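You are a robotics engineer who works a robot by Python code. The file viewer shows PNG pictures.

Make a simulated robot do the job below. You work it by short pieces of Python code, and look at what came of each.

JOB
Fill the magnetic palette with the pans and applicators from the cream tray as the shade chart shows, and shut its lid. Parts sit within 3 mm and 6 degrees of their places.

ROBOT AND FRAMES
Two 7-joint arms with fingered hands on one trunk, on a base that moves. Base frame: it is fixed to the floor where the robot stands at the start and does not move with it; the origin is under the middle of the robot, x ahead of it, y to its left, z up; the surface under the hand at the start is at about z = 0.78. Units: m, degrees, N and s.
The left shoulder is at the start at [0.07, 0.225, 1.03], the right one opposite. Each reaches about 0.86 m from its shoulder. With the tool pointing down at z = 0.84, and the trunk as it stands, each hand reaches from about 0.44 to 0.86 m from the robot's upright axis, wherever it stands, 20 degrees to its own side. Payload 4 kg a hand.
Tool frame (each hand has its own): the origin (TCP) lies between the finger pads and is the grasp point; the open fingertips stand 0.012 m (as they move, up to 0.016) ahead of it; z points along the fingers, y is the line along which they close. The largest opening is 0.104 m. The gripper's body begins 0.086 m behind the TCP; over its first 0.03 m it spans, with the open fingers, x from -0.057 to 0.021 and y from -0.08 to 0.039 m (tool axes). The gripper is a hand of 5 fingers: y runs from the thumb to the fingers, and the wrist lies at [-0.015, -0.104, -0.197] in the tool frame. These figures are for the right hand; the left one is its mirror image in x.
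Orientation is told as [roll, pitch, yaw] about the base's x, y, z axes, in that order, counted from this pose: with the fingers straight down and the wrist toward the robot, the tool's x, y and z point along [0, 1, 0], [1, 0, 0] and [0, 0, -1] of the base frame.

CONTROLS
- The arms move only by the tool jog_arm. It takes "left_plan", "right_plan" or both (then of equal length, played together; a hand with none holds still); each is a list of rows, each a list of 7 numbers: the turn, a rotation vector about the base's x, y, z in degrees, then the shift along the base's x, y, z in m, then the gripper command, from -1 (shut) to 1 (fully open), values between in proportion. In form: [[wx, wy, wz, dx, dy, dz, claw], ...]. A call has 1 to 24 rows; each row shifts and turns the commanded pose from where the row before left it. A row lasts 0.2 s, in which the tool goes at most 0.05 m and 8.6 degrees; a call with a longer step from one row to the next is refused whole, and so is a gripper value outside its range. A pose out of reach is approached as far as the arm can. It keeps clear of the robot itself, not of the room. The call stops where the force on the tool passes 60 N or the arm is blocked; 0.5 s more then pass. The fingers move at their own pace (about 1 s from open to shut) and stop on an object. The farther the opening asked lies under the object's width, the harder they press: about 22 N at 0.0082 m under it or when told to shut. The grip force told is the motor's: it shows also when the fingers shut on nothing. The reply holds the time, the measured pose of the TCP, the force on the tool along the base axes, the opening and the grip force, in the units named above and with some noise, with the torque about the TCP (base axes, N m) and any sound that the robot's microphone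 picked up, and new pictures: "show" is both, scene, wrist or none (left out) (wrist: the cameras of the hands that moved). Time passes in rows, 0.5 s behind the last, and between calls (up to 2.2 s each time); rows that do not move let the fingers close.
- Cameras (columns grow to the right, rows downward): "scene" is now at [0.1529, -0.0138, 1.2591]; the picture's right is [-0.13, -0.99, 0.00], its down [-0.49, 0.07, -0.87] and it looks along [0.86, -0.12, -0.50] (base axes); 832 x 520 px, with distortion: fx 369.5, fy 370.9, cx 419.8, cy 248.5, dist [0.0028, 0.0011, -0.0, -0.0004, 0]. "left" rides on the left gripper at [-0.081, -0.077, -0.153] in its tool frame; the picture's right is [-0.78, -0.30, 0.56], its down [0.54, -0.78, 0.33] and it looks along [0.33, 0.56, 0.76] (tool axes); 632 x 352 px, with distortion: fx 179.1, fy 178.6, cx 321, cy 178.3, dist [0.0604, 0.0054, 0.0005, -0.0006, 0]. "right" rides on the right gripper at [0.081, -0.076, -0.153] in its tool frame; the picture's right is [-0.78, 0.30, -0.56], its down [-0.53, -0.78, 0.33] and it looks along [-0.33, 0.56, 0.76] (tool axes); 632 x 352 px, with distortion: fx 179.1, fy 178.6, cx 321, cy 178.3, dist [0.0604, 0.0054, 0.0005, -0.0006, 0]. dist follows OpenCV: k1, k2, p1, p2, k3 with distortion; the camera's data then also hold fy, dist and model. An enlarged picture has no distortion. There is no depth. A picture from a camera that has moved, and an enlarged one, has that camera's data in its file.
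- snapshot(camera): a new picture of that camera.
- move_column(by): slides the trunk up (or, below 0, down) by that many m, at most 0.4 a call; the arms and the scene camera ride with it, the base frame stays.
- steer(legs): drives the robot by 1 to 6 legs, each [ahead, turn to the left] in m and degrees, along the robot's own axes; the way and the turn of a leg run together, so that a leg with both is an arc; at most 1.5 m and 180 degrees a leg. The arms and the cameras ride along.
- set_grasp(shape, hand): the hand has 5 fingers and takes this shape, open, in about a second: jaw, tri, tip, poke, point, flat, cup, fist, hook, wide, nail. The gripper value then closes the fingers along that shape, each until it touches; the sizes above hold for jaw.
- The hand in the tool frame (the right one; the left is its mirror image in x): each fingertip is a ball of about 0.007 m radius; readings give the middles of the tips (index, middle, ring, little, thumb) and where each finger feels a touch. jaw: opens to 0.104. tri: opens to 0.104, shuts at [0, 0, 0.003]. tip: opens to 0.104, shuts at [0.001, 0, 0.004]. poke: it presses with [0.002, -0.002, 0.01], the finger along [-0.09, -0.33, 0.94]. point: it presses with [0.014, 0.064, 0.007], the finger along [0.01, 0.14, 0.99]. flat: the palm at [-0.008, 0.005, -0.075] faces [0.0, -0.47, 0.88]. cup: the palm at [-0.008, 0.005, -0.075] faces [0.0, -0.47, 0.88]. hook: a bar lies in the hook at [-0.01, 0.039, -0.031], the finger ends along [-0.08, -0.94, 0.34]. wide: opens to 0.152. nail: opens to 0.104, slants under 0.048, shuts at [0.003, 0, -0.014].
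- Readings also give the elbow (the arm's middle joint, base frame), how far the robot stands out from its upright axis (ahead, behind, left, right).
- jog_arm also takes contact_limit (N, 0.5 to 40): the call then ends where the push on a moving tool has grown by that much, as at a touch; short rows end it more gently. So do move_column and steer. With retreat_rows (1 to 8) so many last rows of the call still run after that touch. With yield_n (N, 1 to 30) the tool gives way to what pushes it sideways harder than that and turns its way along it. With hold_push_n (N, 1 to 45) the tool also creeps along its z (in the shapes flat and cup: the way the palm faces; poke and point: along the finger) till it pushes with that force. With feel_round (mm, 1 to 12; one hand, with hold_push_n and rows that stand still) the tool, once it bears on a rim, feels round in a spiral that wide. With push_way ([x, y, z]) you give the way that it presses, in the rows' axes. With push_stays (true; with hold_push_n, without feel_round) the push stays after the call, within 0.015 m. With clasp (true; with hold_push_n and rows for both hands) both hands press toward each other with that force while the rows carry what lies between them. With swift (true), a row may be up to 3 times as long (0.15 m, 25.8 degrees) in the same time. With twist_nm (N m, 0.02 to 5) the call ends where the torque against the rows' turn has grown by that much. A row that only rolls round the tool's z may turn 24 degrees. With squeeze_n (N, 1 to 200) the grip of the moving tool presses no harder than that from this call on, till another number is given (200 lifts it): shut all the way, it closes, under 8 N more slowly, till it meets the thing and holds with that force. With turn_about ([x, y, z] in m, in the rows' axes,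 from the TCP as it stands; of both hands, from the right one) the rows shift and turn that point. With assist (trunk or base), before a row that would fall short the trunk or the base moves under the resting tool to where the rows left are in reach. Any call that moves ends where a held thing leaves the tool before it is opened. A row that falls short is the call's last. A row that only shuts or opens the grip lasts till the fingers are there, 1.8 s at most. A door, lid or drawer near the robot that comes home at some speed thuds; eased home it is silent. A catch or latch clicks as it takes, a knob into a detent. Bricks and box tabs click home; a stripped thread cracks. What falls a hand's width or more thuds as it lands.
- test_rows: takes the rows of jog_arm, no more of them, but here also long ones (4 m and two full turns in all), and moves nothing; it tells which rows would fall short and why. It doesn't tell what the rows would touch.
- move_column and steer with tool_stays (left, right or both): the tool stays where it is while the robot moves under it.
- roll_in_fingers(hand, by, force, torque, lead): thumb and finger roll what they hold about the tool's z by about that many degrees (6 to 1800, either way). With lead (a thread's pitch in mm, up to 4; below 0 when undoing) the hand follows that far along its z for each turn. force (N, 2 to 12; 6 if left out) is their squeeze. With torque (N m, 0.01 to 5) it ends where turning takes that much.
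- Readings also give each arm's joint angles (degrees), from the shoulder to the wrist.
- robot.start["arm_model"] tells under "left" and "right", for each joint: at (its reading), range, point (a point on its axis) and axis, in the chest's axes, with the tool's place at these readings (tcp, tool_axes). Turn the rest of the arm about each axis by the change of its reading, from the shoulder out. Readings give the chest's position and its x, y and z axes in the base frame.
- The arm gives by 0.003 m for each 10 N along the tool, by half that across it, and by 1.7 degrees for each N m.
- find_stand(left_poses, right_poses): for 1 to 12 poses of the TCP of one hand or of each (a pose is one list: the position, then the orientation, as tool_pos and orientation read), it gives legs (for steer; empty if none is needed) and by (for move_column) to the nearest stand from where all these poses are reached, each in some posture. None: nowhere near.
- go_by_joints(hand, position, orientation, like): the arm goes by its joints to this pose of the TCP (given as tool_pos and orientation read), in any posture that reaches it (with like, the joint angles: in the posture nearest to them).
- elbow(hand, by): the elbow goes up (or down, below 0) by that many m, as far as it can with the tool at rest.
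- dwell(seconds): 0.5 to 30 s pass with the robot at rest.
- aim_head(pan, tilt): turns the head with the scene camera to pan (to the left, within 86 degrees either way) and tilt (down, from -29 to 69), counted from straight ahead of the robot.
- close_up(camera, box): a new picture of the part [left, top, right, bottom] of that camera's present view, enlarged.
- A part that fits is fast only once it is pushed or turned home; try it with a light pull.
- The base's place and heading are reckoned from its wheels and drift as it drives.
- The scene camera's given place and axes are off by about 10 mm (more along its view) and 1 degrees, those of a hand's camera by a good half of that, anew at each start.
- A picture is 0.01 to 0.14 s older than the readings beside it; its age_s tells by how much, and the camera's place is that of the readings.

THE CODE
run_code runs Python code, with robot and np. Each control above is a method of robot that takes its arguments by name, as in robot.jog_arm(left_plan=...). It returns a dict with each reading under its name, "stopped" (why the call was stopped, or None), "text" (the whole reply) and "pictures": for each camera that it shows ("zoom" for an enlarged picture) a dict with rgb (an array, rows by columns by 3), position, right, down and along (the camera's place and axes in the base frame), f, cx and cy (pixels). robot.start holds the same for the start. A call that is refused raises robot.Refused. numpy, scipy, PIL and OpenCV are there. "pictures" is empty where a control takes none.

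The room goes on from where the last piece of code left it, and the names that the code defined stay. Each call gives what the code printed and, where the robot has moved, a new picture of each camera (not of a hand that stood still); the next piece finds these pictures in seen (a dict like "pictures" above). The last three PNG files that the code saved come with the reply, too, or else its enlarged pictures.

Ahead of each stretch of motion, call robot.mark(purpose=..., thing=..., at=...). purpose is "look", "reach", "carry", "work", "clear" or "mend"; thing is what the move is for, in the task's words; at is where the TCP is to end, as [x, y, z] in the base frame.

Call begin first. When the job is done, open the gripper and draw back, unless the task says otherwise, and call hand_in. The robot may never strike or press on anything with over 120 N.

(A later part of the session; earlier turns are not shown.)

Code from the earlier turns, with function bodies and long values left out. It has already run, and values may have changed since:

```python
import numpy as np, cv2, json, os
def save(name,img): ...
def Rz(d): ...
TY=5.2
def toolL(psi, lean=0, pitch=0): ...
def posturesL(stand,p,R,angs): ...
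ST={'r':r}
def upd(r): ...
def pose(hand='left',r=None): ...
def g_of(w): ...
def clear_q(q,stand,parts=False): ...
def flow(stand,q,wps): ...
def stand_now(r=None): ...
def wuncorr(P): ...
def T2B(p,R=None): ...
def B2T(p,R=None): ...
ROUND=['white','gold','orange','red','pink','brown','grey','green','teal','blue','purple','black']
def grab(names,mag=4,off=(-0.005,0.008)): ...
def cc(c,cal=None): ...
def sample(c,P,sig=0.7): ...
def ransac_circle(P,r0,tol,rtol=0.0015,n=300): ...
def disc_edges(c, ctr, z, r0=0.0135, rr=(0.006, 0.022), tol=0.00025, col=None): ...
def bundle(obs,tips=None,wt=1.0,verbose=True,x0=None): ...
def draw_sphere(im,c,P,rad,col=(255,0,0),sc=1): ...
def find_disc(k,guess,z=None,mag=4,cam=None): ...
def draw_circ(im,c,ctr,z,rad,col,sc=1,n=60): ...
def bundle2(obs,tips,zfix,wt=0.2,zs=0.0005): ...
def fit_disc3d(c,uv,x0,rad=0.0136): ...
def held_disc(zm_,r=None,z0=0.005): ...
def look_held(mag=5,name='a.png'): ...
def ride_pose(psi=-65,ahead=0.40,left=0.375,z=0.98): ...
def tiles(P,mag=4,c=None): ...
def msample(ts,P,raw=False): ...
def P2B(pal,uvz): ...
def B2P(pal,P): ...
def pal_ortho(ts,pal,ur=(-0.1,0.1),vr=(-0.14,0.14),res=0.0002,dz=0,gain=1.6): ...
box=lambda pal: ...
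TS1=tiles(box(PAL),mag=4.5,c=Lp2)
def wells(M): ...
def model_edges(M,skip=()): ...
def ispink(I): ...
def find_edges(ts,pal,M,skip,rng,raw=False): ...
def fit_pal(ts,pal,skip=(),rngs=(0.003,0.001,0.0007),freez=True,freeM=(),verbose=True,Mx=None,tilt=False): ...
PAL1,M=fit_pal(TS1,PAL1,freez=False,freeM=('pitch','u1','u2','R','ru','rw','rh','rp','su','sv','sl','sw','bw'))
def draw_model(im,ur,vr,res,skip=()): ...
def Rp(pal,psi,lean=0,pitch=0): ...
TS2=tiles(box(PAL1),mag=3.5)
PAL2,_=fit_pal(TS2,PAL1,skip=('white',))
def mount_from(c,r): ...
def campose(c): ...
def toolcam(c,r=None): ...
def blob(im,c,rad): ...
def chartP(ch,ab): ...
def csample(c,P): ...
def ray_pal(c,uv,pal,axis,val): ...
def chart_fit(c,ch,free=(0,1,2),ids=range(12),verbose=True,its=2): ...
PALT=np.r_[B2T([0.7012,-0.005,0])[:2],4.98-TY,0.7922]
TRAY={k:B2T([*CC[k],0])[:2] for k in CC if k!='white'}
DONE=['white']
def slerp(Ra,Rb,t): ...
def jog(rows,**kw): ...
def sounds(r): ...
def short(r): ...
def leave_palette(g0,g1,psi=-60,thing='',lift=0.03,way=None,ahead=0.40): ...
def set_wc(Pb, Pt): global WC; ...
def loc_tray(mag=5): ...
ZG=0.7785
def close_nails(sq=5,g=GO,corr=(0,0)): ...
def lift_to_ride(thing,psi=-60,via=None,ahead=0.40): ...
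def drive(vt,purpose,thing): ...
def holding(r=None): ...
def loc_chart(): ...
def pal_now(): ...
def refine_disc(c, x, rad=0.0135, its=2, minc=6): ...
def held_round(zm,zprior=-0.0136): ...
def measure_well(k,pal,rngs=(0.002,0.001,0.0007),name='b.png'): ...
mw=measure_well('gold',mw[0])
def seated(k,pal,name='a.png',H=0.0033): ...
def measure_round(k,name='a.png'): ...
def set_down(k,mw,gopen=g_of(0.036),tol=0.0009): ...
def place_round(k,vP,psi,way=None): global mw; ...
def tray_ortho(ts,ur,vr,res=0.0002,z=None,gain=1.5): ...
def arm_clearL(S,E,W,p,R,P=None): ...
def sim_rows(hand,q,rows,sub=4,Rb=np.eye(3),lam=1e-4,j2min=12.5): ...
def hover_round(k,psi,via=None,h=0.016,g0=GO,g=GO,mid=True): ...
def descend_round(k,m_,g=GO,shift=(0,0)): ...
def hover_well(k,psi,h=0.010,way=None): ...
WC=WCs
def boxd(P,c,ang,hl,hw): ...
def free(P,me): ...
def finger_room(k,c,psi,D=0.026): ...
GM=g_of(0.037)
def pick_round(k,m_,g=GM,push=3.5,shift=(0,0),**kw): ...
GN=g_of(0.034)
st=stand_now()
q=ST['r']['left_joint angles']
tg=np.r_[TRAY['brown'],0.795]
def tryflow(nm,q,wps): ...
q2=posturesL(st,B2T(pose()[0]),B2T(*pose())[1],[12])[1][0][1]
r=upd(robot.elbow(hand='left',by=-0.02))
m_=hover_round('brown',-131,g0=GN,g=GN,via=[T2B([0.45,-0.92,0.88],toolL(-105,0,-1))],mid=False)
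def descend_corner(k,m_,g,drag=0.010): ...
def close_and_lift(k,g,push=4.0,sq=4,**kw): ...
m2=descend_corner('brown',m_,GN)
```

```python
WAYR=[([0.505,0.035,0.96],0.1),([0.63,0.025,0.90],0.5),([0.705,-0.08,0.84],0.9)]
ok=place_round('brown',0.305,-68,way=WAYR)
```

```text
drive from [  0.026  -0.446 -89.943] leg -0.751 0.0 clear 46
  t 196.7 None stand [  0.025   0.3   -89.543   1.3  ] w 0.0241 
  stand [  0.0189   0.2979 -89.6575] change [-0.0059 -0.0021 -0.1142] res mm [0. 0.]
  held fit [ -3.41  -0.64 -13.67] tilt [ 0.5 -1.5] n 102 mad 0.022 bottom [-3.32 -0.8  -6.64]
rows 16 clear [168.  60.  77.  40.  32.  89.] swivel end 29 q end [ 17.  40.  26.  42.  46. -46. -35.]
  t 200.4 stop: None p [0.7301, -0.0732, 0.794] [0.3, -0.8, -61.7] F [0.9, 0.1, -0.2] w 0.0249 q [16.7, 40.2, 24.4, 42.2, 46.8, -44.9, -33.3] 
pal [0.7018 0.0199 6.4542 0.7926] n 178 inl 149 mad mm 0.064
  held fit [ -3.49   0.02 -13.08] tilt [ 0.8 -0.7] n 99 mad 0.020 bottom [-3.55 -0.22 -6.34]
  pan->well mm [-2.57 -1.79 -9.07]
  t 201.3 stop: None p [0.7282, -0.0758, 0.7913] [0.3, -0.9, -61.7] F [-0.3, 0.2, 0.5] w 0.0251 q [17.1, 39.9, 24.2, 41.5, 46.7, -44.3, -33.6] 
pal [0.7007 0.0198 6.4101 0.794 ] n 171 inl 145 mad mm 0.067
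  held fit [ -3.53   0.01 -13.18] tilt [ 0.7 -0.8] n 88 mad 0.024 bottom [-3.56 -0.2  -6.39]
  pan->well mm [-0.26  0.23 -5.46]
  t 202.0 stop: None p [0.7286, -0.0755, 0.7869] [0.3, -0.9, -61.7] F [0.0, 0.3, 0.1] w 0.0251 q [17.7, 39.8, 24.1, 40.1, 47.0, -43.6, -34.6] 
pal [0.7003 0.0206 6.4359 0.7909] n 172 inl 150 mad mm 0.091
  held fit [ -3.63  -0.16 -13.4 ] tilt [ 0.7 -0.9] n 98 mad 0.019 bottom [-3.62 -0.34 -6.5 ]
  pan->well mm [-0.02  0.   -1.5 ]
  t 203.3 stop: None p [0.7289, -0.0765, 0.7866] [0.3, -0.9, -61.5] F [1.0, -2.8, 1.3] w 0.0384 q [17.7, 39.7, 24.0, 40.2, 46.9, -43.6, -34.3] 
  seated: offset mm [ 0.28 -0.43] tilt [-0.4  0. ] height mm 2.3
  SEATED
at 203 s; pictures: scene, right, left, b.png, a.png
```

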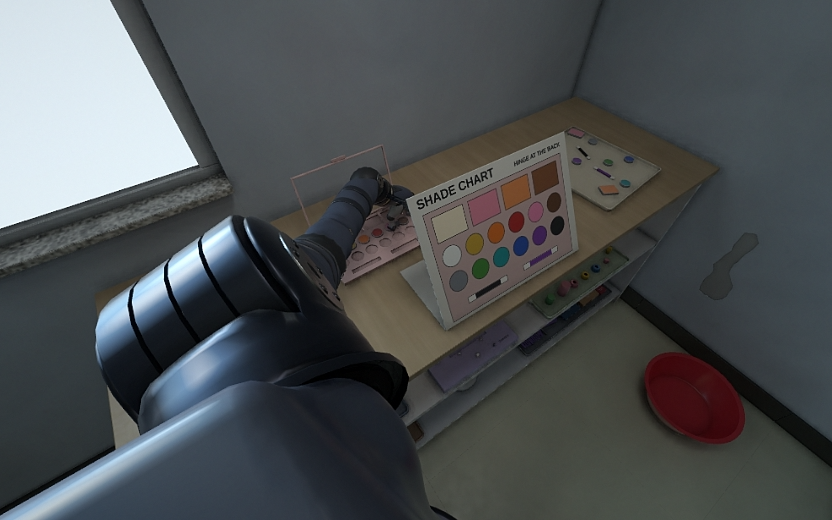

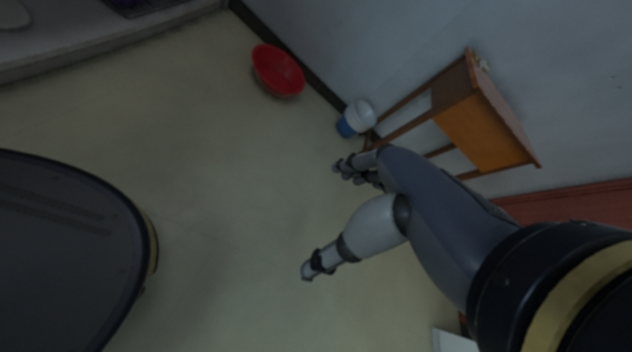

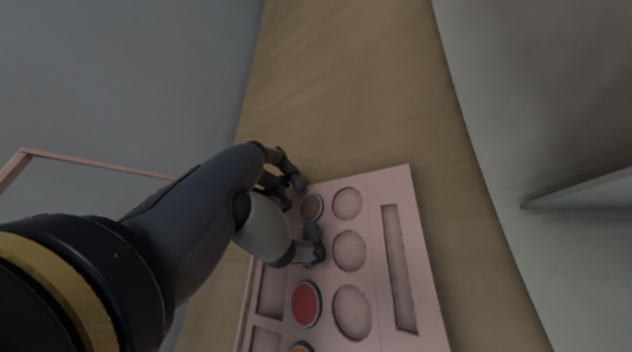

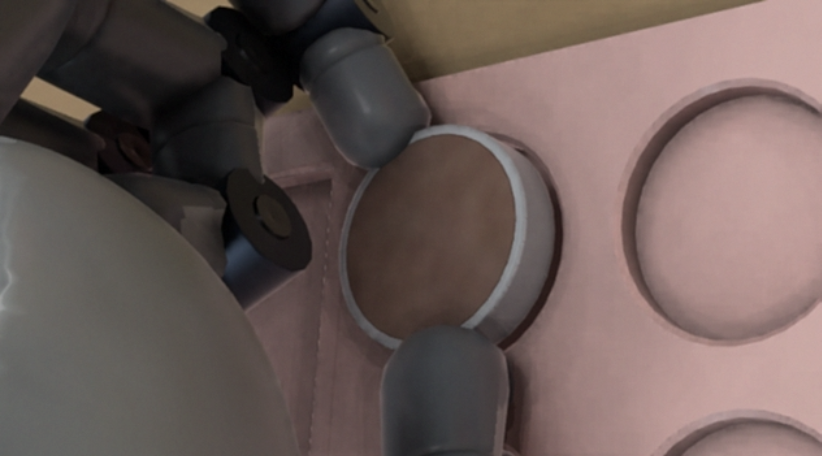

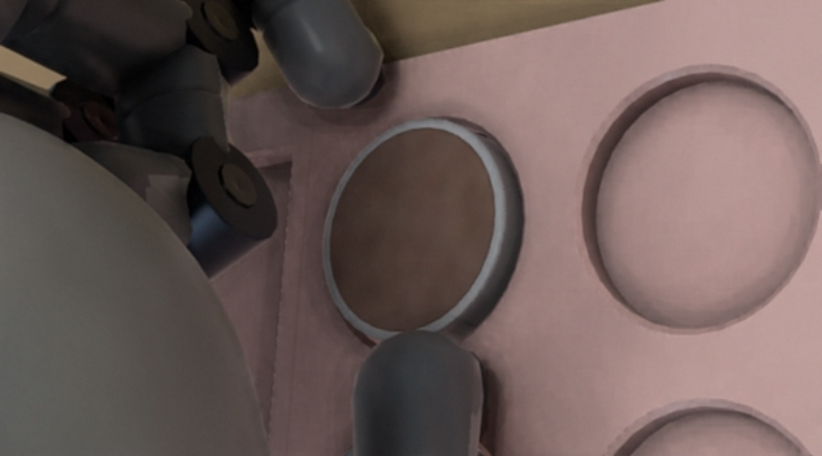

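```python
def model_edges(M,skip=()):
    W=wells(M);P=[];N=[];K=[]
    def line(a,b,n,k,m,e=0.1):
        for t in np.linspace(e,1-e,m): P.append(np.array(a)*(1-t)+np.array(b)*t);N.append(n);K.append(k)
    for k,c in W.items():
        if k in skip: continue
        if k in ROUND:
            for a in np.radians(np.arange(0,360,15)):
                n=np.array([np.cos(a),np.sin(a)]);P.append(c+M['R']*n);N.append(n);K.append(k)
        else:
            hu,hv=(M['rh'],M['rw']) if k[-1]=='R' else (M['sw'],M['sl'])
            for s_ in(1,-1):
                line(c+[s_*hu,-hv],c+[s_*hu,hv],[s_,0],k,10 if k[-1]=='R' else 14);line(c+[-hu,s_*hv],c+[hu,s_*hv],[0,s_],k,7,0.1 if k[-1]=='R' else 0.2)
    line([M['bf'],-M['bw']],[M['bf'],M['bw']],[1,0],'body',40,0.02)
    line([M['bf'],-M['bw']],[M['bb'],-M['bw']],[0,1],'body',30,0.02)
    return np.array(P),np.array(N,float),np.array(K)
for nm,ts,pl,sk in (('view1',TS1,PAL1,()),('view2',TS2,PAL2,('white',)),('now',measure_well.ts,mw[0],tuple(DONE))):
    p_,m2_=fit_pal(ts,pl,skip=sk,rngs=(0.002,0.001,0.001),freeM=('bw','bf','su','sv','sl','sw'))
    print(nm,{k:round(m2_[k]*1e3,2) for k in ('bw','bf','su','sv','sl','sw')})
```

```text
pal [ 0.7008 -0.005   4.8976  0.793 ] n 562 inl 542 mad mm 0.050
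view1 {'bw': np.float64(125.42), 'bf': np.float64(-82.98), 'su': np.float64(-63.46), 'sv': np.float64(54.24), 'sl': np.float64(38.43), 'sw': np.float64(5.97)}
pal [ 0.7016 -0.0049  4.9851  0.7926] n 508 inl 471 mad mm 0.086
view2 {'bw': np.float64(125.98), 'bf': np.float64(-82.9), 'su': np.float64(-63.45), 'sv': np.float64(54.26), 'sl': np.float64(38.44), 'sw': np.float64(5.96)}
pal [0.7002 0.0206 6.4141 0.791 ] n 181 inl 159 mad mm 0.056
now {'bw': np.float64(125.43), 'bf': np.float64(-82.87), 'su': np.float64(-63.36), 'sv': np.float64(54.3), 'sl': np.float64(38.48), 'sw': np.float64(5.88)}
at 203 s; pictures: none, as the robot has not moved
```

```python
M.update(bw=0.12543,bf=-0.0829,su=-0.0634,sv=0.05428,sl=0.03846,sw=0.00593)
GR=g_of(0.031)
def set_down(k,mw,gopen=GR,tol=0.0010,zend=0.0012):
    pal,err=mw
    for it in range(4):
        d=Rz(pal[2])@err;dz=min(0,d[2]+zend)
        if np.linalg.norm(err[:2])>0.004: dz=min(0,d[2]+0.005)
        rows=[[0,0,0,d[0]*.8,d[1]*.8,dz*.35,-1],[0,0,0,d[0]*.2,d[1]*.2,dz*.4,-1],[0,0,0,0,0,dz*.25,-1]] if dz<-0.004 else [[0,0,0,d[0],d[1],dz,-1]]
        r=jog(rows,contact_limit=2.5);short(r)
        if not holding(): print('  pan left the fingers');break
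        mw=measure_well(k,pal)
        if mw is None: return None
        pal,err=mw
        if np.linalg.norm(err[:2])<tol and (err[2]>-zend-0.0013 or r['stopped']): break
    else:
        print('not released');return mw
    robot.mark(purpose='clear',thing=k+' round pan in its well',at=pose()[0].tolist())
    r=jog([[0,0,0,0,0,0,gopen]]);short(r)
    ok=seated(k,pal);print('  SEATED' if ok else '  CHECK');return ok
def pick_round(k,m_,g=GM,shift=(0,0),**kw):
    if m_ is None or np.linalg.norm(m_[0])>0.007: print('no descent');return False
    m2=descend_round(k,m_,g=g,shift=shift)
    if m2 is None or np.linalg.norm(m2[0])>0.0025+np.linalg.norm(shift) or m2[1]>-0.0108: print('not closing');return False
    return close_and_lift(k,g,**kw)
def best_psi(k,rng,D=0.0255):
    t=[(ps,min(finger_room(k,TRAY[k],ps,D))) for ps in rng];print(k,[(a,round(b*1e3,1)) for a,b in t]);return max(t,key=lambda x:min(x[1],0.008)-abs(x[0]+50)*2e-5)[0]
WAYBACK=[([0.70,-0.07,0.845],0.1),([0.63,0.025,0.90],0.5),([0.505,0.035,0.96],0.9)]
leave_palette(g_of(0.036),GM,thing='brown round pan in its well',psi=-55,way=WAYBACK,lift=0.02)
drive(-0.455,'reach','grey round pan in the cream tray')
loc_tray()
ps=best_psi('grey',range(-35,-5,3))
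m_=hover_round('grey',ps,g0=GM,g=GM)
```

```text
rows 16 clear [175.  58.  80.  34.  33.  91.] swivel end 21 q end [  -5.   18.   14.  135.    3. -100.   29.]
  t 207.0 stop: None p [0.4077, -0.0427, 0.9808] [-0.1, -0.3, -48.4] F [-0.2, -0.2, 0.6] w 0.0364 q [-5.1, 16.8, 15.0, 135.0, 2.3, -99.8, 27.0] 
drive from [  0.019   0.298 -89.657] leg 0.753 0.0 clear 49
  t 211.6 None stand [  0.035  -0.445 -89.357   1.299] w 0.0364 
  found ['teal', 'blue', 'green', 'black']
  stand [  0.035   -0.4446 -89.6193] change [ 0.0002  0.0008 -0.2618] res mm [0.3 0.3 0.3 0.5]
grey [(-35, np.float64(-3.8)), (-32, np.float64(-2.0)), (-29, np.float64(-0.1)), (-26, np.float64(1.8)), (-23, np.float64(3.6)), (-20, np.float64(2.5)), (-17, np.float64(1.2)), (-14, np.float64(-0.0)), (-11, np.float64(-1.2)), (-8, np.float64(-2.2))]
rows 10 clear [ 50.  50. 272. 302. 332. 321.] swivel end 18 q end [ 14.  24.  25.  65. -11. -58.  43.]
   every row is in reach
  t 216.1 stop: None p [0.7726, -0.8274, 0.7956] [-0.3, -1.9, -16.2] F [0.1, 0.8, -0.2] w 0.0364 q [14.6, 23.4, 25.8, 65.0, -10.8, -57.7, 41.7] 
   clear now (np.float64(0.08963500044753331), np.float64(16.458204342455918))
  pan in tool mm [-1.8 -0.7  3.5] r 13.63 n 62 corr [ 0.3 -0.8]
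at 217 s; pictures: scene, right, left, a.png
```

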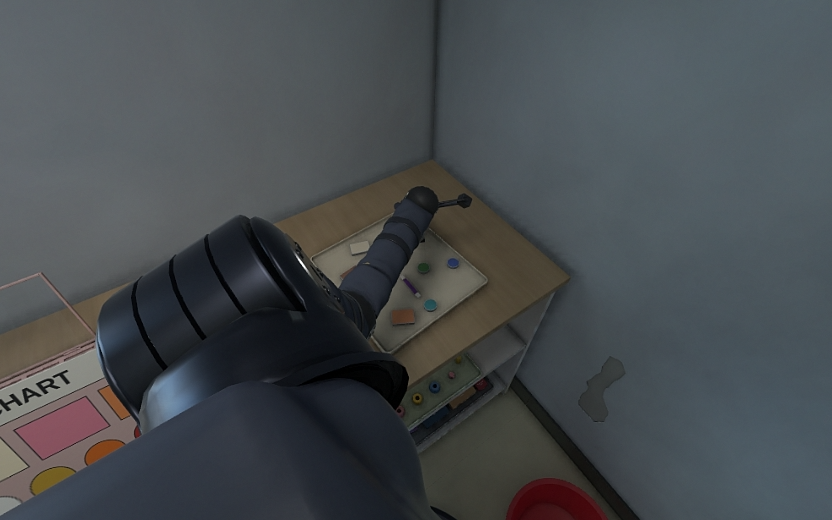

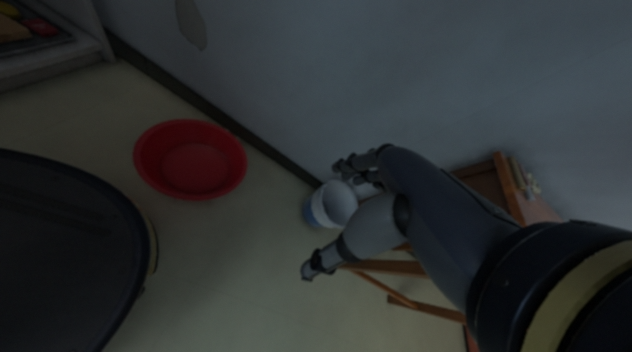

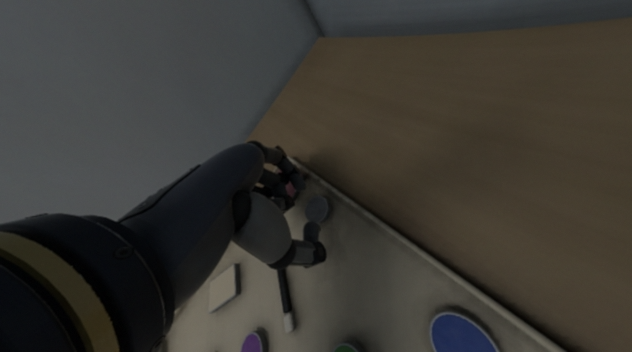

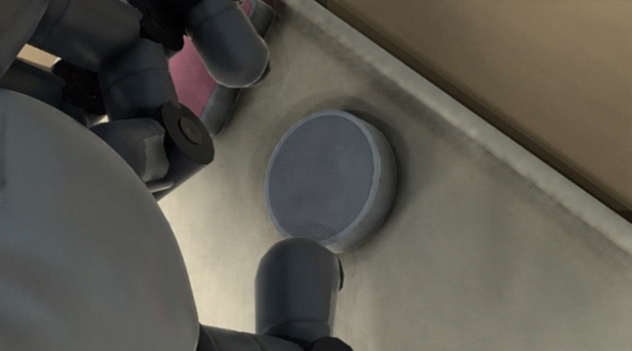

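```python
ok=pick_round('grey',m_);print(ok)
```

```text
t 220.2 stop: None p [0.7731, -0.8274, 0.777] [-0.3, -2.0, -16.2] F [-1.1, 1.2, 1.3] w 0.0367 q [15.5, 23.2, 25.4, 60.9, -11.9, -54.3, 42.8] 
  touch [None, None, None, None, [0.0005, -0.0273, -0.0068]]
  pan in tool mm [ -0.2  -0.7 -13. ] r 13.71 n 57 corr [0.3 0.9]
  t 222.7 stop: None p [0.7722, -0.828, 0.7761] [-0.4, -2.0, -16.2] F [-1.7, 0.0, 3.8] w 0.0254 q [15.6, 23.2, 25.3, 60.5, -12.0, -54.1, 42.9] 
  tips [-0.0017, 0.0189, -0.0134] [-0.0015, -0.0209, -0.0155] touch [[-0.0019, 0.0141, -0.013], None, None, None, [0.0006, -0.0181, -0.0118]]
  held fit [ -1.02  -0.91 -15.36] tilt [ 0.3 -0.6] n 75 mad 0.045 bottom [-0.26 -0.29 -7.2 ]
rows 12 clear [ 46.  46. 271. 301. 336. 318.] swivel end 21 q end [ -5.  18.  17. 134.   7. -98.  23.]
  t 226.1 stop: None p [0.5116, -0.78, 0.9775] [0.2, -0.1, -52.6] F [-0.5, 1.0, -0.5] w 0.0253 q [-6.1, 17.8, 17.0, 134.4, 6.7, -97.5, 23.0] 
  touch [[-0.0021, 0.0139, -0.0138], None, None, None, [-0.0024, -0.0148, -0.0146]]
  held fit [ -3.19  -3.43 -19.03] tilt [ 1.3 -2.3] n 72 mad 0.065 bottom [-0.02 -0.84 -7.21]
True
at 227 s; pictures: scene, left, a.png, b.png
```

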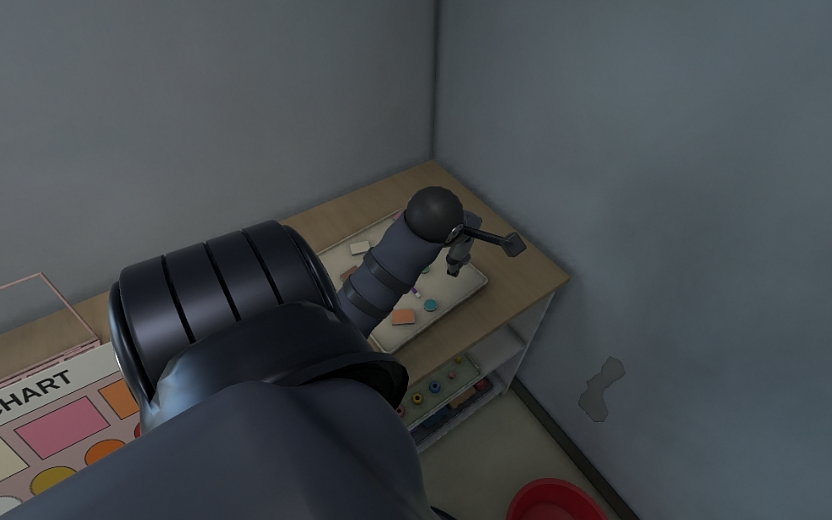

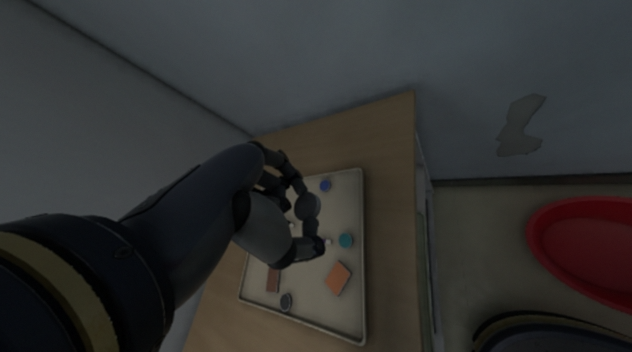

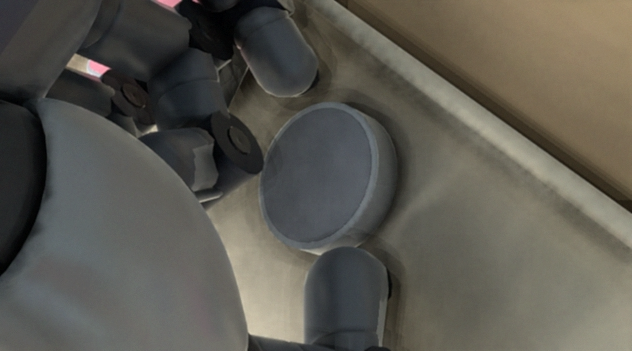

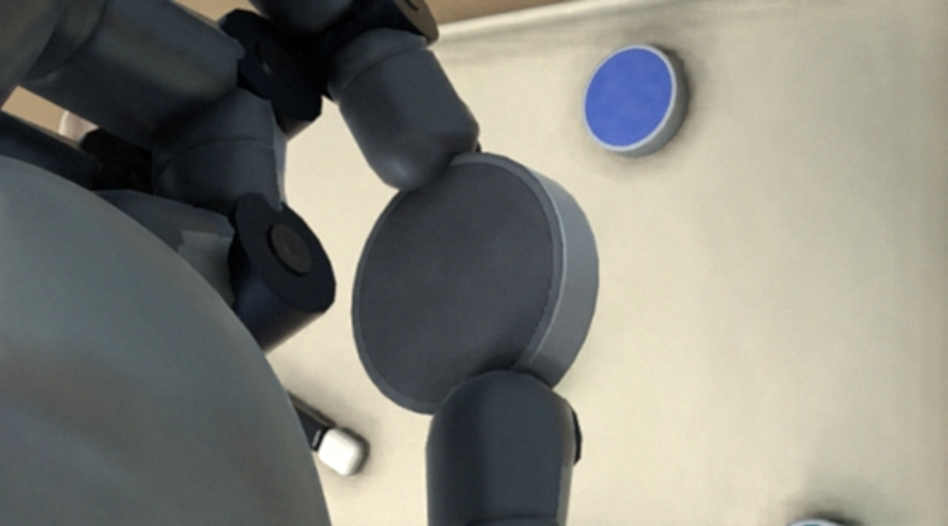

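```python
WAYL=[([0.52,0.04,0.95],0.2),([0.63,0.045,0.875],0.8)]
ok=place_round('grey',0.365,-58,way=WAYL)
```

```text
drive from [  0.035  -0.445 -89.619] leg -0.81 0.0 clear 35
  t 230.9 None stand [  0.017   0.356 -89.319   1.298] w 0.0253 
  stand [  0.0176   0.3577 -89.3275] change [ 0.0007  0.0017 -0.0082] res mm [0. 0.]
  held fit [ -2.37  -2.42 -17.04] tilt [-0.2 -1.7] n 77 mad 0.035 bottom [-0.63 -0.94 -7.2 ]
rows 11 clear [358. 171.  85. 101.  35. 104.] swivel end 38 q end [-14.  28.  42.  80.  38. -51. -14.]
  t 235.0 stop: None p [0.6638, 0.1121, 0.7939] [0.1, -0.7, -51.1] F [0.1, -0.2, 0.2] w 0.0249 q [-13.6, 27.8, 41.7, 79.6, 37.7, -51.1, -13.5] 
pal [0.6998 0.0238 6.7229 0.7922] n 345 inl 305 mad mm 0.101
  held fit [ -1.21  -0.92 -14.69] tilt [ 0.4 -0.5] n 88 mad 0.028 bottom [-0.82 -0.66 -7.15]
  pan->well mm [ 0.01  6.42 -9.39]
  t 237.5 stop: None p [0.6629, 0.1193, 0.7898] [0.2, -0.7, -51.1] F [0.8, 0.2, -0.4] w 0.0249 q [-14.5, 27.5, 42.1, 79.3, 38.6, -50.3, -14.3] 
pal [0.6999 0.0241 6.8394 0.7916] n 343 inl 298 mad mm 0.099
  held fit [ -1.19  -0.9  -14.66] tilt [ 0.4 -0.5] n 92 mad 0.027 bottom [-0.8  -0.65 -7.13]
  pan->well mm [-0.48 -0.48 -5.18]
  t 239.8 stop: None p [0.6643, 0.1187, 0.7864] [0.2, -0.8, -51.1] F [0.2, 0.4, 0.2] w 0.0249 q [-14.2, 27.4, 41.9, 78.5, 38.6, -49.6, -14.7] 
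pal [0.6985 0.0246 6.8088 0.7941] n 331 inl 289 mad mm 0.098
  held fit [ -0.97  -0.59 -14.24] tilt [ 0.6 -0.4] n 93 mad 0.033 bottom [-0.7  -0.45 -6.92]
  pan->well mm [-0.83 -0.02 -1.04]
  t 242.1 stop: None p [0.6641, 0.1189, 0.7864] [0.2, -0.7, -51.1] F [-0.7, 0.5, 0.4] w 0.0316 q [-14.2, 27.4, 41.9, 78.6, 38.6, -49.7, -14.7] 
  seated: offset mm [ 0.45 -0.22] tilt [-0.3  0.2] height mm 3.2
  SEATED
at 243 s; pictures: scene, right, left, b.png, a.png
```

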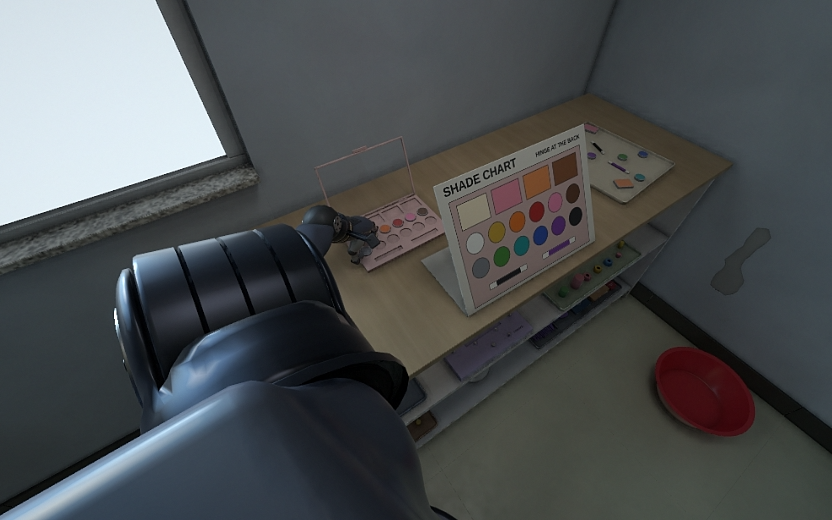

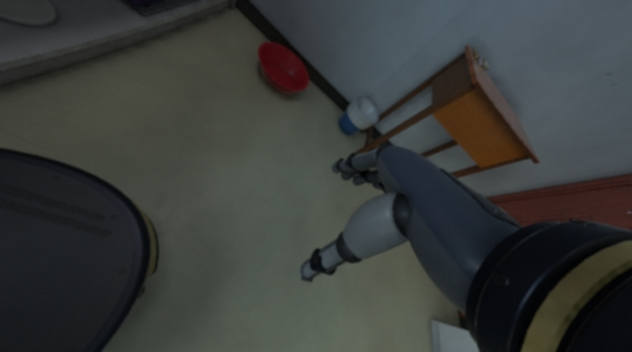

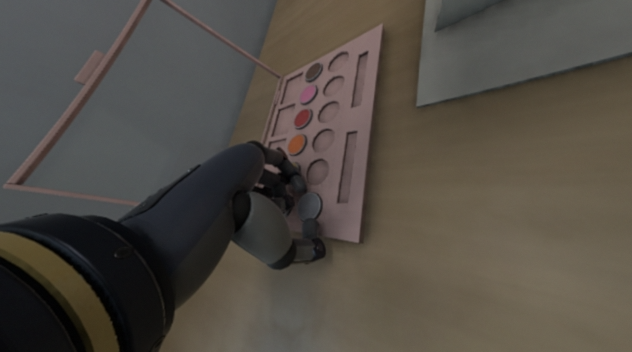

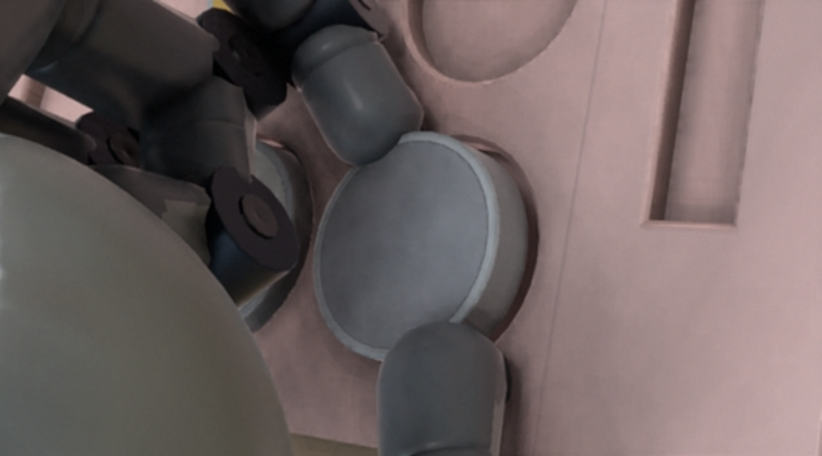

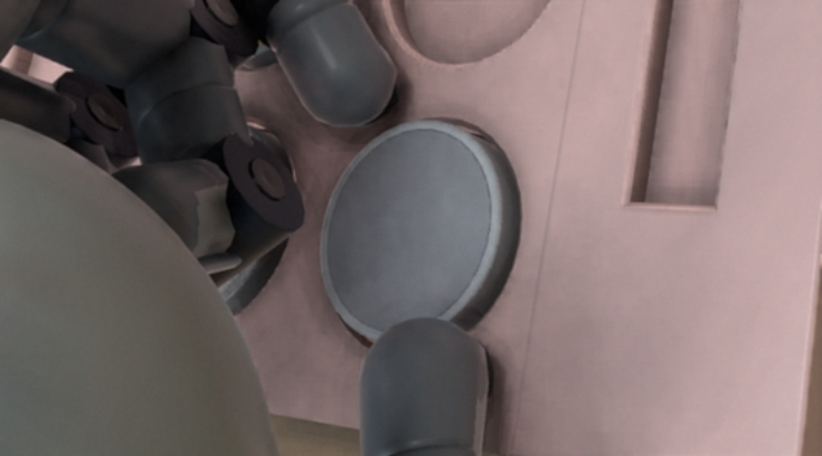

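```python
def upd_palt(pal,a=0.6):
    global PALT
    new=np.r_[B2T([pal[0],pal[1],0])[:2],pal[2]-TY+WC[2],0.7924];print('  palette in map',new.round(4),'was',PALT.round(4));PALT=PALT*(1-a)+new*a
upd_palt(mw[0],0.8)
WAYBACKL=[([0.63,0.045,0.88],0.3),([0.52,0.04,0.95],0.8)]
leave_palette(GR,GM,thing='grey round pan in its well',psi=-55,way=WAYBACKL,lift=0.025)
drive(-0.455,'reach','green round pan in the cream tray')
loc_tray()
ps=best_psi('green',range(-60,-10,5))
m_=hover_round('green',ps,g0=GM,g=GM)
ok=pick_round('green',m_);print(ok)
```

```text
palette in map [ 0.6968 -0.0668 -0.2046  0.7924] was [ 0.6979 -0.0685 -0.22    0.7922]
rows 11 clear [335. 175.  86. 104.  38. 103.] swivel end 20 q end [  -5.   17.   15.  135.    2. -100.   27.]
  t 246.3 stop: None p [0.4015, 0.0179, 0.9802] [-0.2, -0.2, -47.7] F [0.0, 0.1, 0.4] w 0.0363 q [-5.0, 16.9, 15.6, 134.9, 2.9, -99.7, 26.7] 
drive from [  0.02    0.357 -89.228] leg 0.812 -0.65 clear 40
  t 251.0 None stand [  0.027  -0.437 -89.528   1.298] w 0.0363 
  found ['teal', 'blue', 'green', 'black']
  stand [  0.0323  -0.4397 -89.7388] change [ 0.0057 -0.0032 -0.2113] res mm [0.3 0.2 0.4 0.4]
green [(-60, np.float64(9.6)), (-55, np.float64(11.6)), (-50, np.float64(13.8)), (-45, np.float64(16.3)), (-40, np.float64(19.1)), (-35, np.float64(22.0)), (-30, np.float64(25.2)), (-25, np.float64(28.2)), (-20, np.float64(31.1)), (-15, np.float64(30.7))]
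rows 8 clear [ 48.  40. 226. 256. 326. 304.] swivel end 28 q end [ -8.  19.  25.  92.   8. -56.  21.]
   every row is in reach
  t 255.2 stop: None p [0.6573, -0.7794, 0.7951] [0.3, -1.8, -42.7] F [0.1, 0.5, 1.2] w 0.0363 q [-7.3, 19.1, 25.2, 92.1, 7.6, -56.3, 20.3] 
   clear now (np.float64(0.04110428758597147), np.float64(27.376490031269345))
  pan in tool mm [-0.1 -0.6  2.9] r 13.48 n 64 corr [1.2 0.4]
  t 257.2 stop: None p [0.6575, -0.7785, 0.7783] [0.3, -1.8, -42.7] F [0.1, 0.9, -0.6] w 0.0363 q [-7.0, 18.7, 24.9, 89.1, 7.2, -53.4, 20.1] 
  touch None
  pan in tool mm [ -0.8  -0.4 -12.6] r 13.57 n 72 corr [0.5 0.1]
  t 259.4 stop: None p [0.6573, -0.7779, 0.7769] [0.3, -1.8, -42.7] F [-0.1, 0.2, 4.5] w 0.0254 q [-6.9, 18.6, 24.8, 88.7, 7.1, -53.1, 20.1] 
  tips [-0.0034, 0.0194, -0.0146] [-0.0019, -0.0218, -0.0144] touch [[-0.0027, 0.014, -0.0133], None, None, None, [-0.0013, -0.0181, -0.0116]]
  held fit [ -1.42  -0.59 -14.39] tilt [-0.1 -1.4] n 94 mad 0.022 bottom [-1.19 -0.52 -7.  ]
rows 10 clear [ 44.  40. 226. 256. 329. 303.] swivel end 23 q end [ -6.  19.  17. 134.   8. -98.  24.]
  t 262.4 stop: None p [0.5034, -0.7741, 0.9777] [-0.3, -0.3, -52.6] F [-0.7, -0.4, -0.2] w 0.0242 q [-6.6, 19.0, 17.4, 134.3, 8.1, -97.0, 24.1] 
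  touch [[-0.0038, 0.0143, -0.0137], None, None, None, [-0.0019, -0.0155, -0.0143]]
  held fit [ -1.55  -0.31 -13.65] tilt [ 0.2 -0.6] n 78 mad 0.038 bottom [-1.51 -0.38 -6.63]
True
at 263 s; pictures: scene, right, left, a.png, b.png
```

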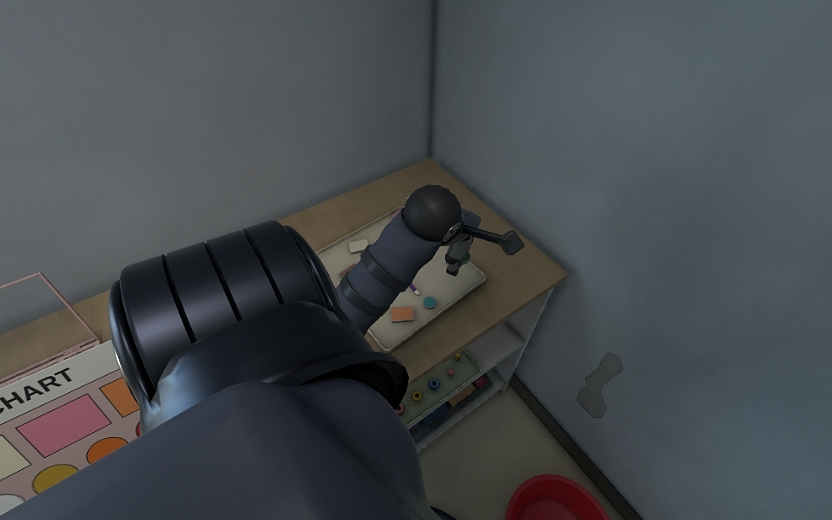

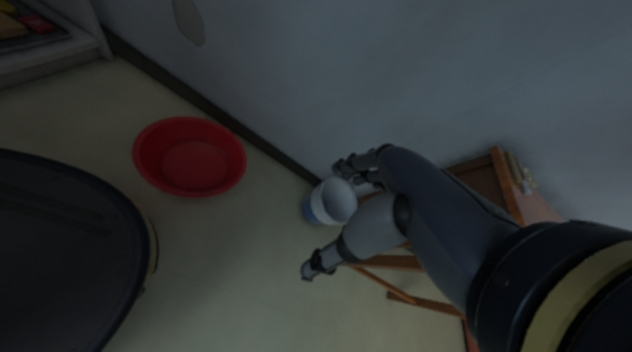

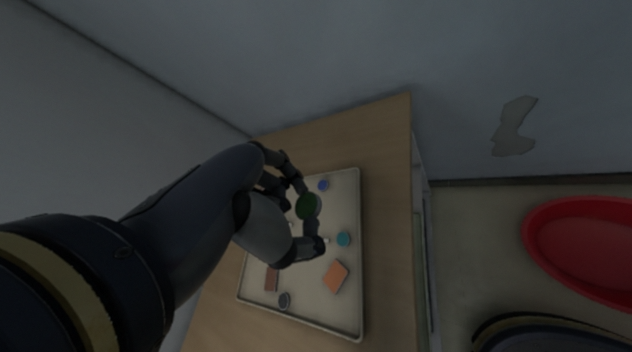

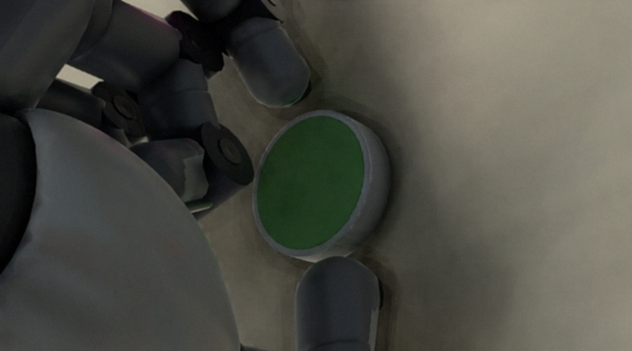

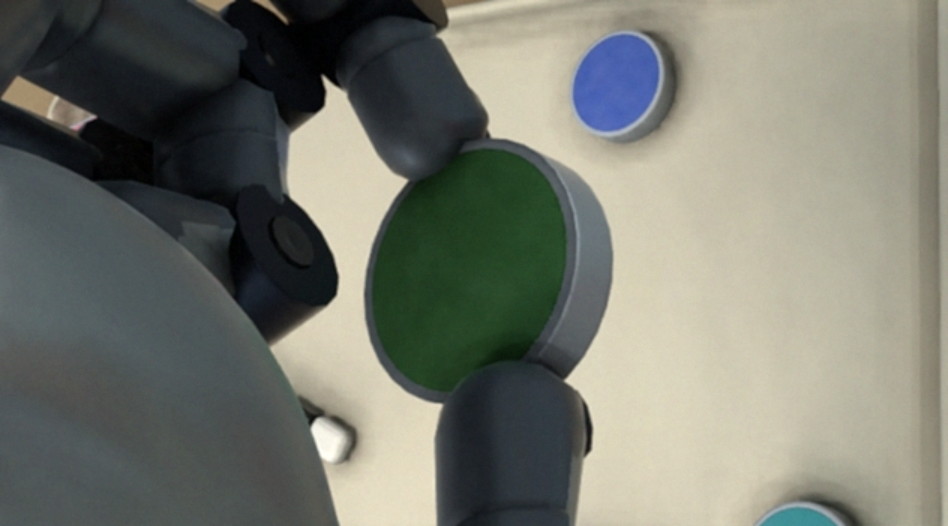

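```python
WAYL=[([0.52,0.04,0.95],0.2),([0.63,0.025,0.875],0.8)]
ok=place_round('green',0.355,-58,way=WAYL);upd_palt(mw[0])
```

```text
drive from [  0.032  -0.44  -89.739] leg -0.795 0.0 clear 34
  t 267.2 None stand [  0.027   0.347 -89.539   1.298] w 0.0244 
  stand [  0.0276   0.3459 -89.7649] change [ 0.0008 -0.0012 -0.2261] res mm [0. 0.]
  held fit [ -1.54  -0.63 -14.2 ] tilt [-0.3 -1.8] n 100 mad 0.023 bottom [-1.4  -0.67 -6.9 ]
rows 11 clear [340. 142.  79.  67.  29.  92.] swivel end 37 q end [-11.  29.  39.  78.  36. -51. -11.]
  t 271.5 stop: None p [0.6603, 0.0855, 0.7939] [0.1, -0.7, -51.0] F [-0.7, -0.1, 0.1] w 0.0244 q [-11.2, 29.2, 38.7, 77.8, 36.1, -50.6, -10.6] 
pal [0.6937 0.0309 7.1695 0.7919] n 300 inl 278 mad mm 0.096
  held fit [ -1.64  -0.61 -14.07] tilt [-0.5 -1.5] n 97 mad 0.021 bottom [-1.55 -0.66 -6.84]
  pan->well mm [ 1.28  1.1  -8.77]
  t 274.5 stop: None p [0.6625, 0.0861, 0.787] [0.1, -0.8, -51.0] F [0.6, 0.4, -0.9] w 0.0244 q [-10.9, 29.1, 38.4, 76.3, 36.5, -49.4, -11.4] 
pal [0.6926 0.0314 7.0076 0.7925] n 299 inl 272 mad mm 0.095
  held fit [ -1.55  -0.45 -13.87] tilt [-0.4 -1.4] n 98 mad 0.022 bottom [-1.51 -0.55 -6.74]
  pan->well mm [ 0.49  0.59 -2.2 ]
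  t 277.1 stop: None p [0.6624, 0.0861, 0.7871] [0.1, -0.8, -51.0] F [-0.9, -0.1, 0.3] w 0.0304 q [-10.9, 29.1, 38.4, 76.3, 36.4, -49.4, -11.4] 
  seated: offset mm [ 1.28 -0.17] tilt [-0.2 -0. ] height mm 3.3
  SEATED
  palette in map [ 0.6979 -0.0685 -0.1954  0.7924] was [ 0.697  -0.0671 -0.2077  0.7924]
at 278 s; pictures: scene, right, left, b.png, a.png
```

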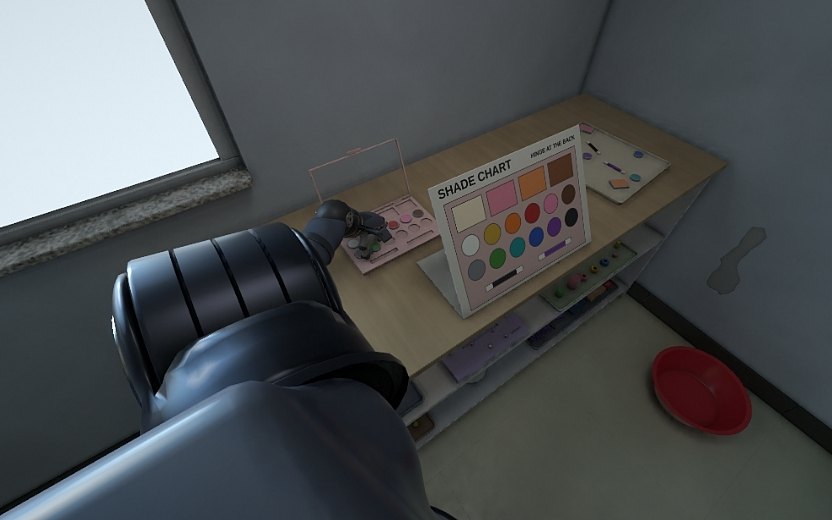

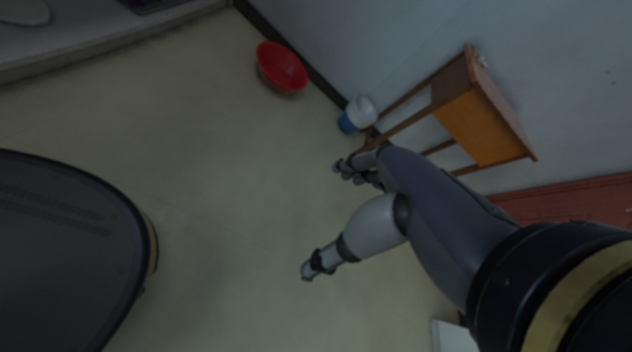

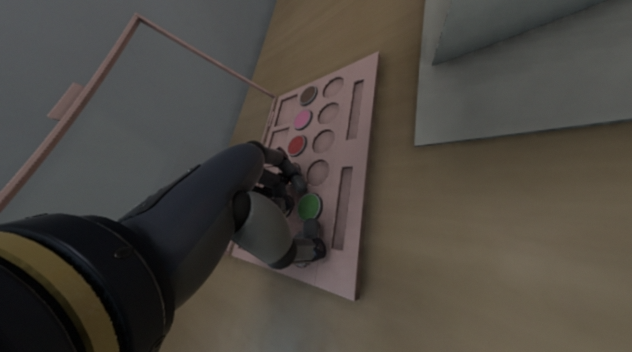

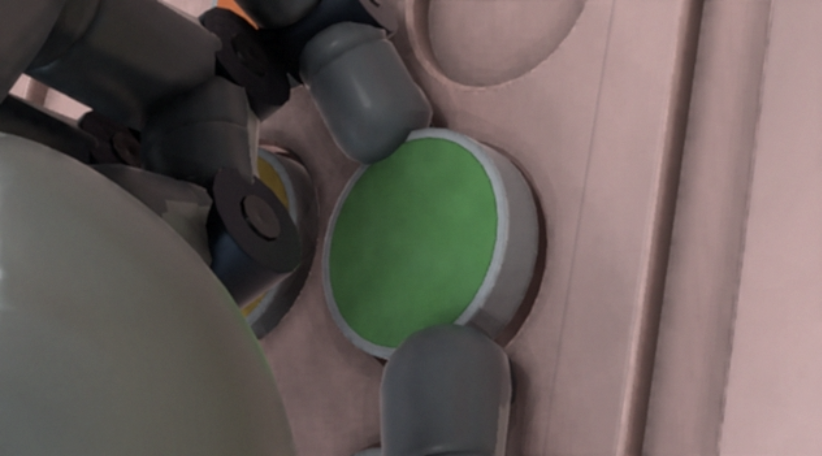

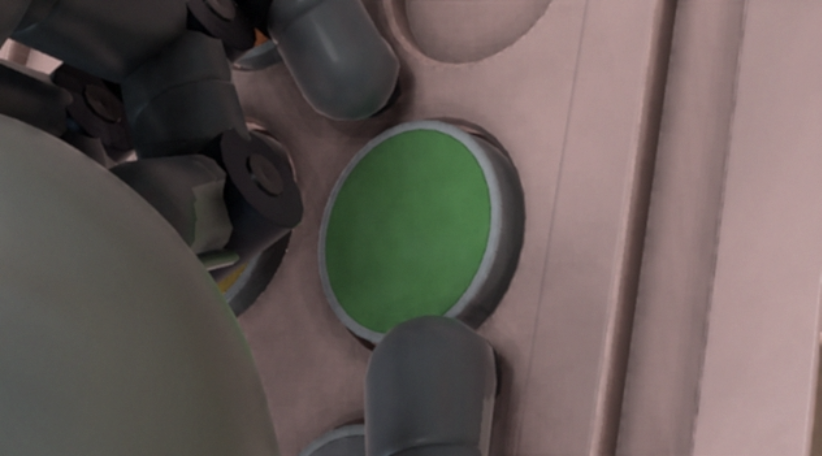

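```python
leave_palette(GR,GM,thing='green round pan in its well',psi=-60,way=[([0.63,0.025,0.88],0.3),([0.52,0.04,0.95],0.8)],lift=0.025)
drive(-0.44,'reach','teal round pan in the cream tray')
loc_tray()
ps=best_psi('teal',range(-75,-44,5))
m_=hover_round('teal',ps,g0=GM,g=GM)
ok=pick_round('teal',m_);print(ok)
```

```text
rows 11 clear [333. 148.  87.  73.  38. 102.] swivel end 24 q end [ -7.  20.  16. 135.   8. -98.  26.]
  t 281.4 stop: None p [0.3982, 0.0142, 0.9792] [-0.1, -0.1, -51.8] F [0.7, 0.4, 0.0] w 0.0352 q [-6.8, 19.6, 16.7, 135.1, 7.8, -97.9, 25.6] 
drive from [  0.024   0.348 -89.465] leg 0.788 -0.5 clear 39
  t 285.9 None stand [  0.029  -0.451 -90.265   1.298] w 0.0352 
  found ['teal', 'blue', 'black']
  stand [  0.0237  -0.4484 -90.3998] change [-0.0057  0.0022 -0.1349] res mm [0.9 1.  0.8]
teal [(-75, np.float64(4.2)), (-70, np.float64(7.0)), (-65, np.float64(10.0)), (-60, np.float64(12.8)), (-55, np.float64(9.9)), (-50, np.float64(6.7)), (-45, np.float64(3.7))]
rows 7 clear [ 60.  60. 188. 218. 305. 268.] swivel end 30 q end [-22.  13.  21. 109.   3. -56.  25.]
   every row is in reach
  t 289.2 stop: None p [0.5656, -0.7417, 0.7946] [-0.1, -2.2, -47.4] F [-0.6, 0.3, 0.9] w 0.0354 q [-22.0, 11.9, 21.6, 109.5, 3.5, -55.7, 24.1] 
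   clear now (np.float64(0.07437281356353238), np.float64(29.865831375223717))
  pan in tool mm [-1.3  0.1  3.1] r 13.52 n 71 corr [ 0.9 -1.1]
  t 291.1 stop: None p [0.5658, -0.7428, 0.7782] [-0.1, -2.3, -47.4] F [0.5, -0.3, 0.2] w 0.0354 q [-21.3, 11.6, 21.1, 106.2, 2.9, -52.9, 24.1] 
  touch None
  pan in tool mm [ -2.1  -2.  -13.9] r 13.45 n 72 corr [-1.5  0.4]
  t 293.3 stop: None p [0.5658, -0.7423, 0.7773] [-0.1, -2.2, -47.4] F [-0.8, 0.9, 2.8] w 0.0262 q [-21.2, 11.5, 21.1, 105.9, 2.8, -52.8, 24.1] 
  tips [-0.0019, 0.0186, -0.0138] [-0.0024, -0.0218, -0.0164] touch [[-0.0028, 0.0136, -0.0142], None, None, None, [-0.0003, -0.0187, -0.0111]]
  held fit [ -1.55  -0.78 -14.49] tilt [ 0.3 -1.7] n 97 mad 0.024 bottom [-1.24 -0.72 -7.05]
rows 9 clear [ 53.  53. 187. 217. 305. 269.] swivel end 24 q end [ -7.  21.  16. 135.   9. -98.  26.]
  t 296.0 stop: None p [0.5011, -0.7845, 0.9782] [0.3, 0.2, -52.9] F [0.5, 0.4, 0.1] w 0.025 q [-6.3, 19.3, 16.4, 134.4, 7.5, -98.0, 24.6] 
  touch [[-0.0031, 0.0144, -0.0138], None, None, None, [-0.0015, -0.0159, -0.015]]
  held fit [ -1.47  -0.79 -13.92] tilt [ 0.9 -0.9] n 80 mad 0.027 bottom [-1.26 -0.8  -6.76]
True
at 296 s; pictures: scene, right, left, a.png, b.png
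```

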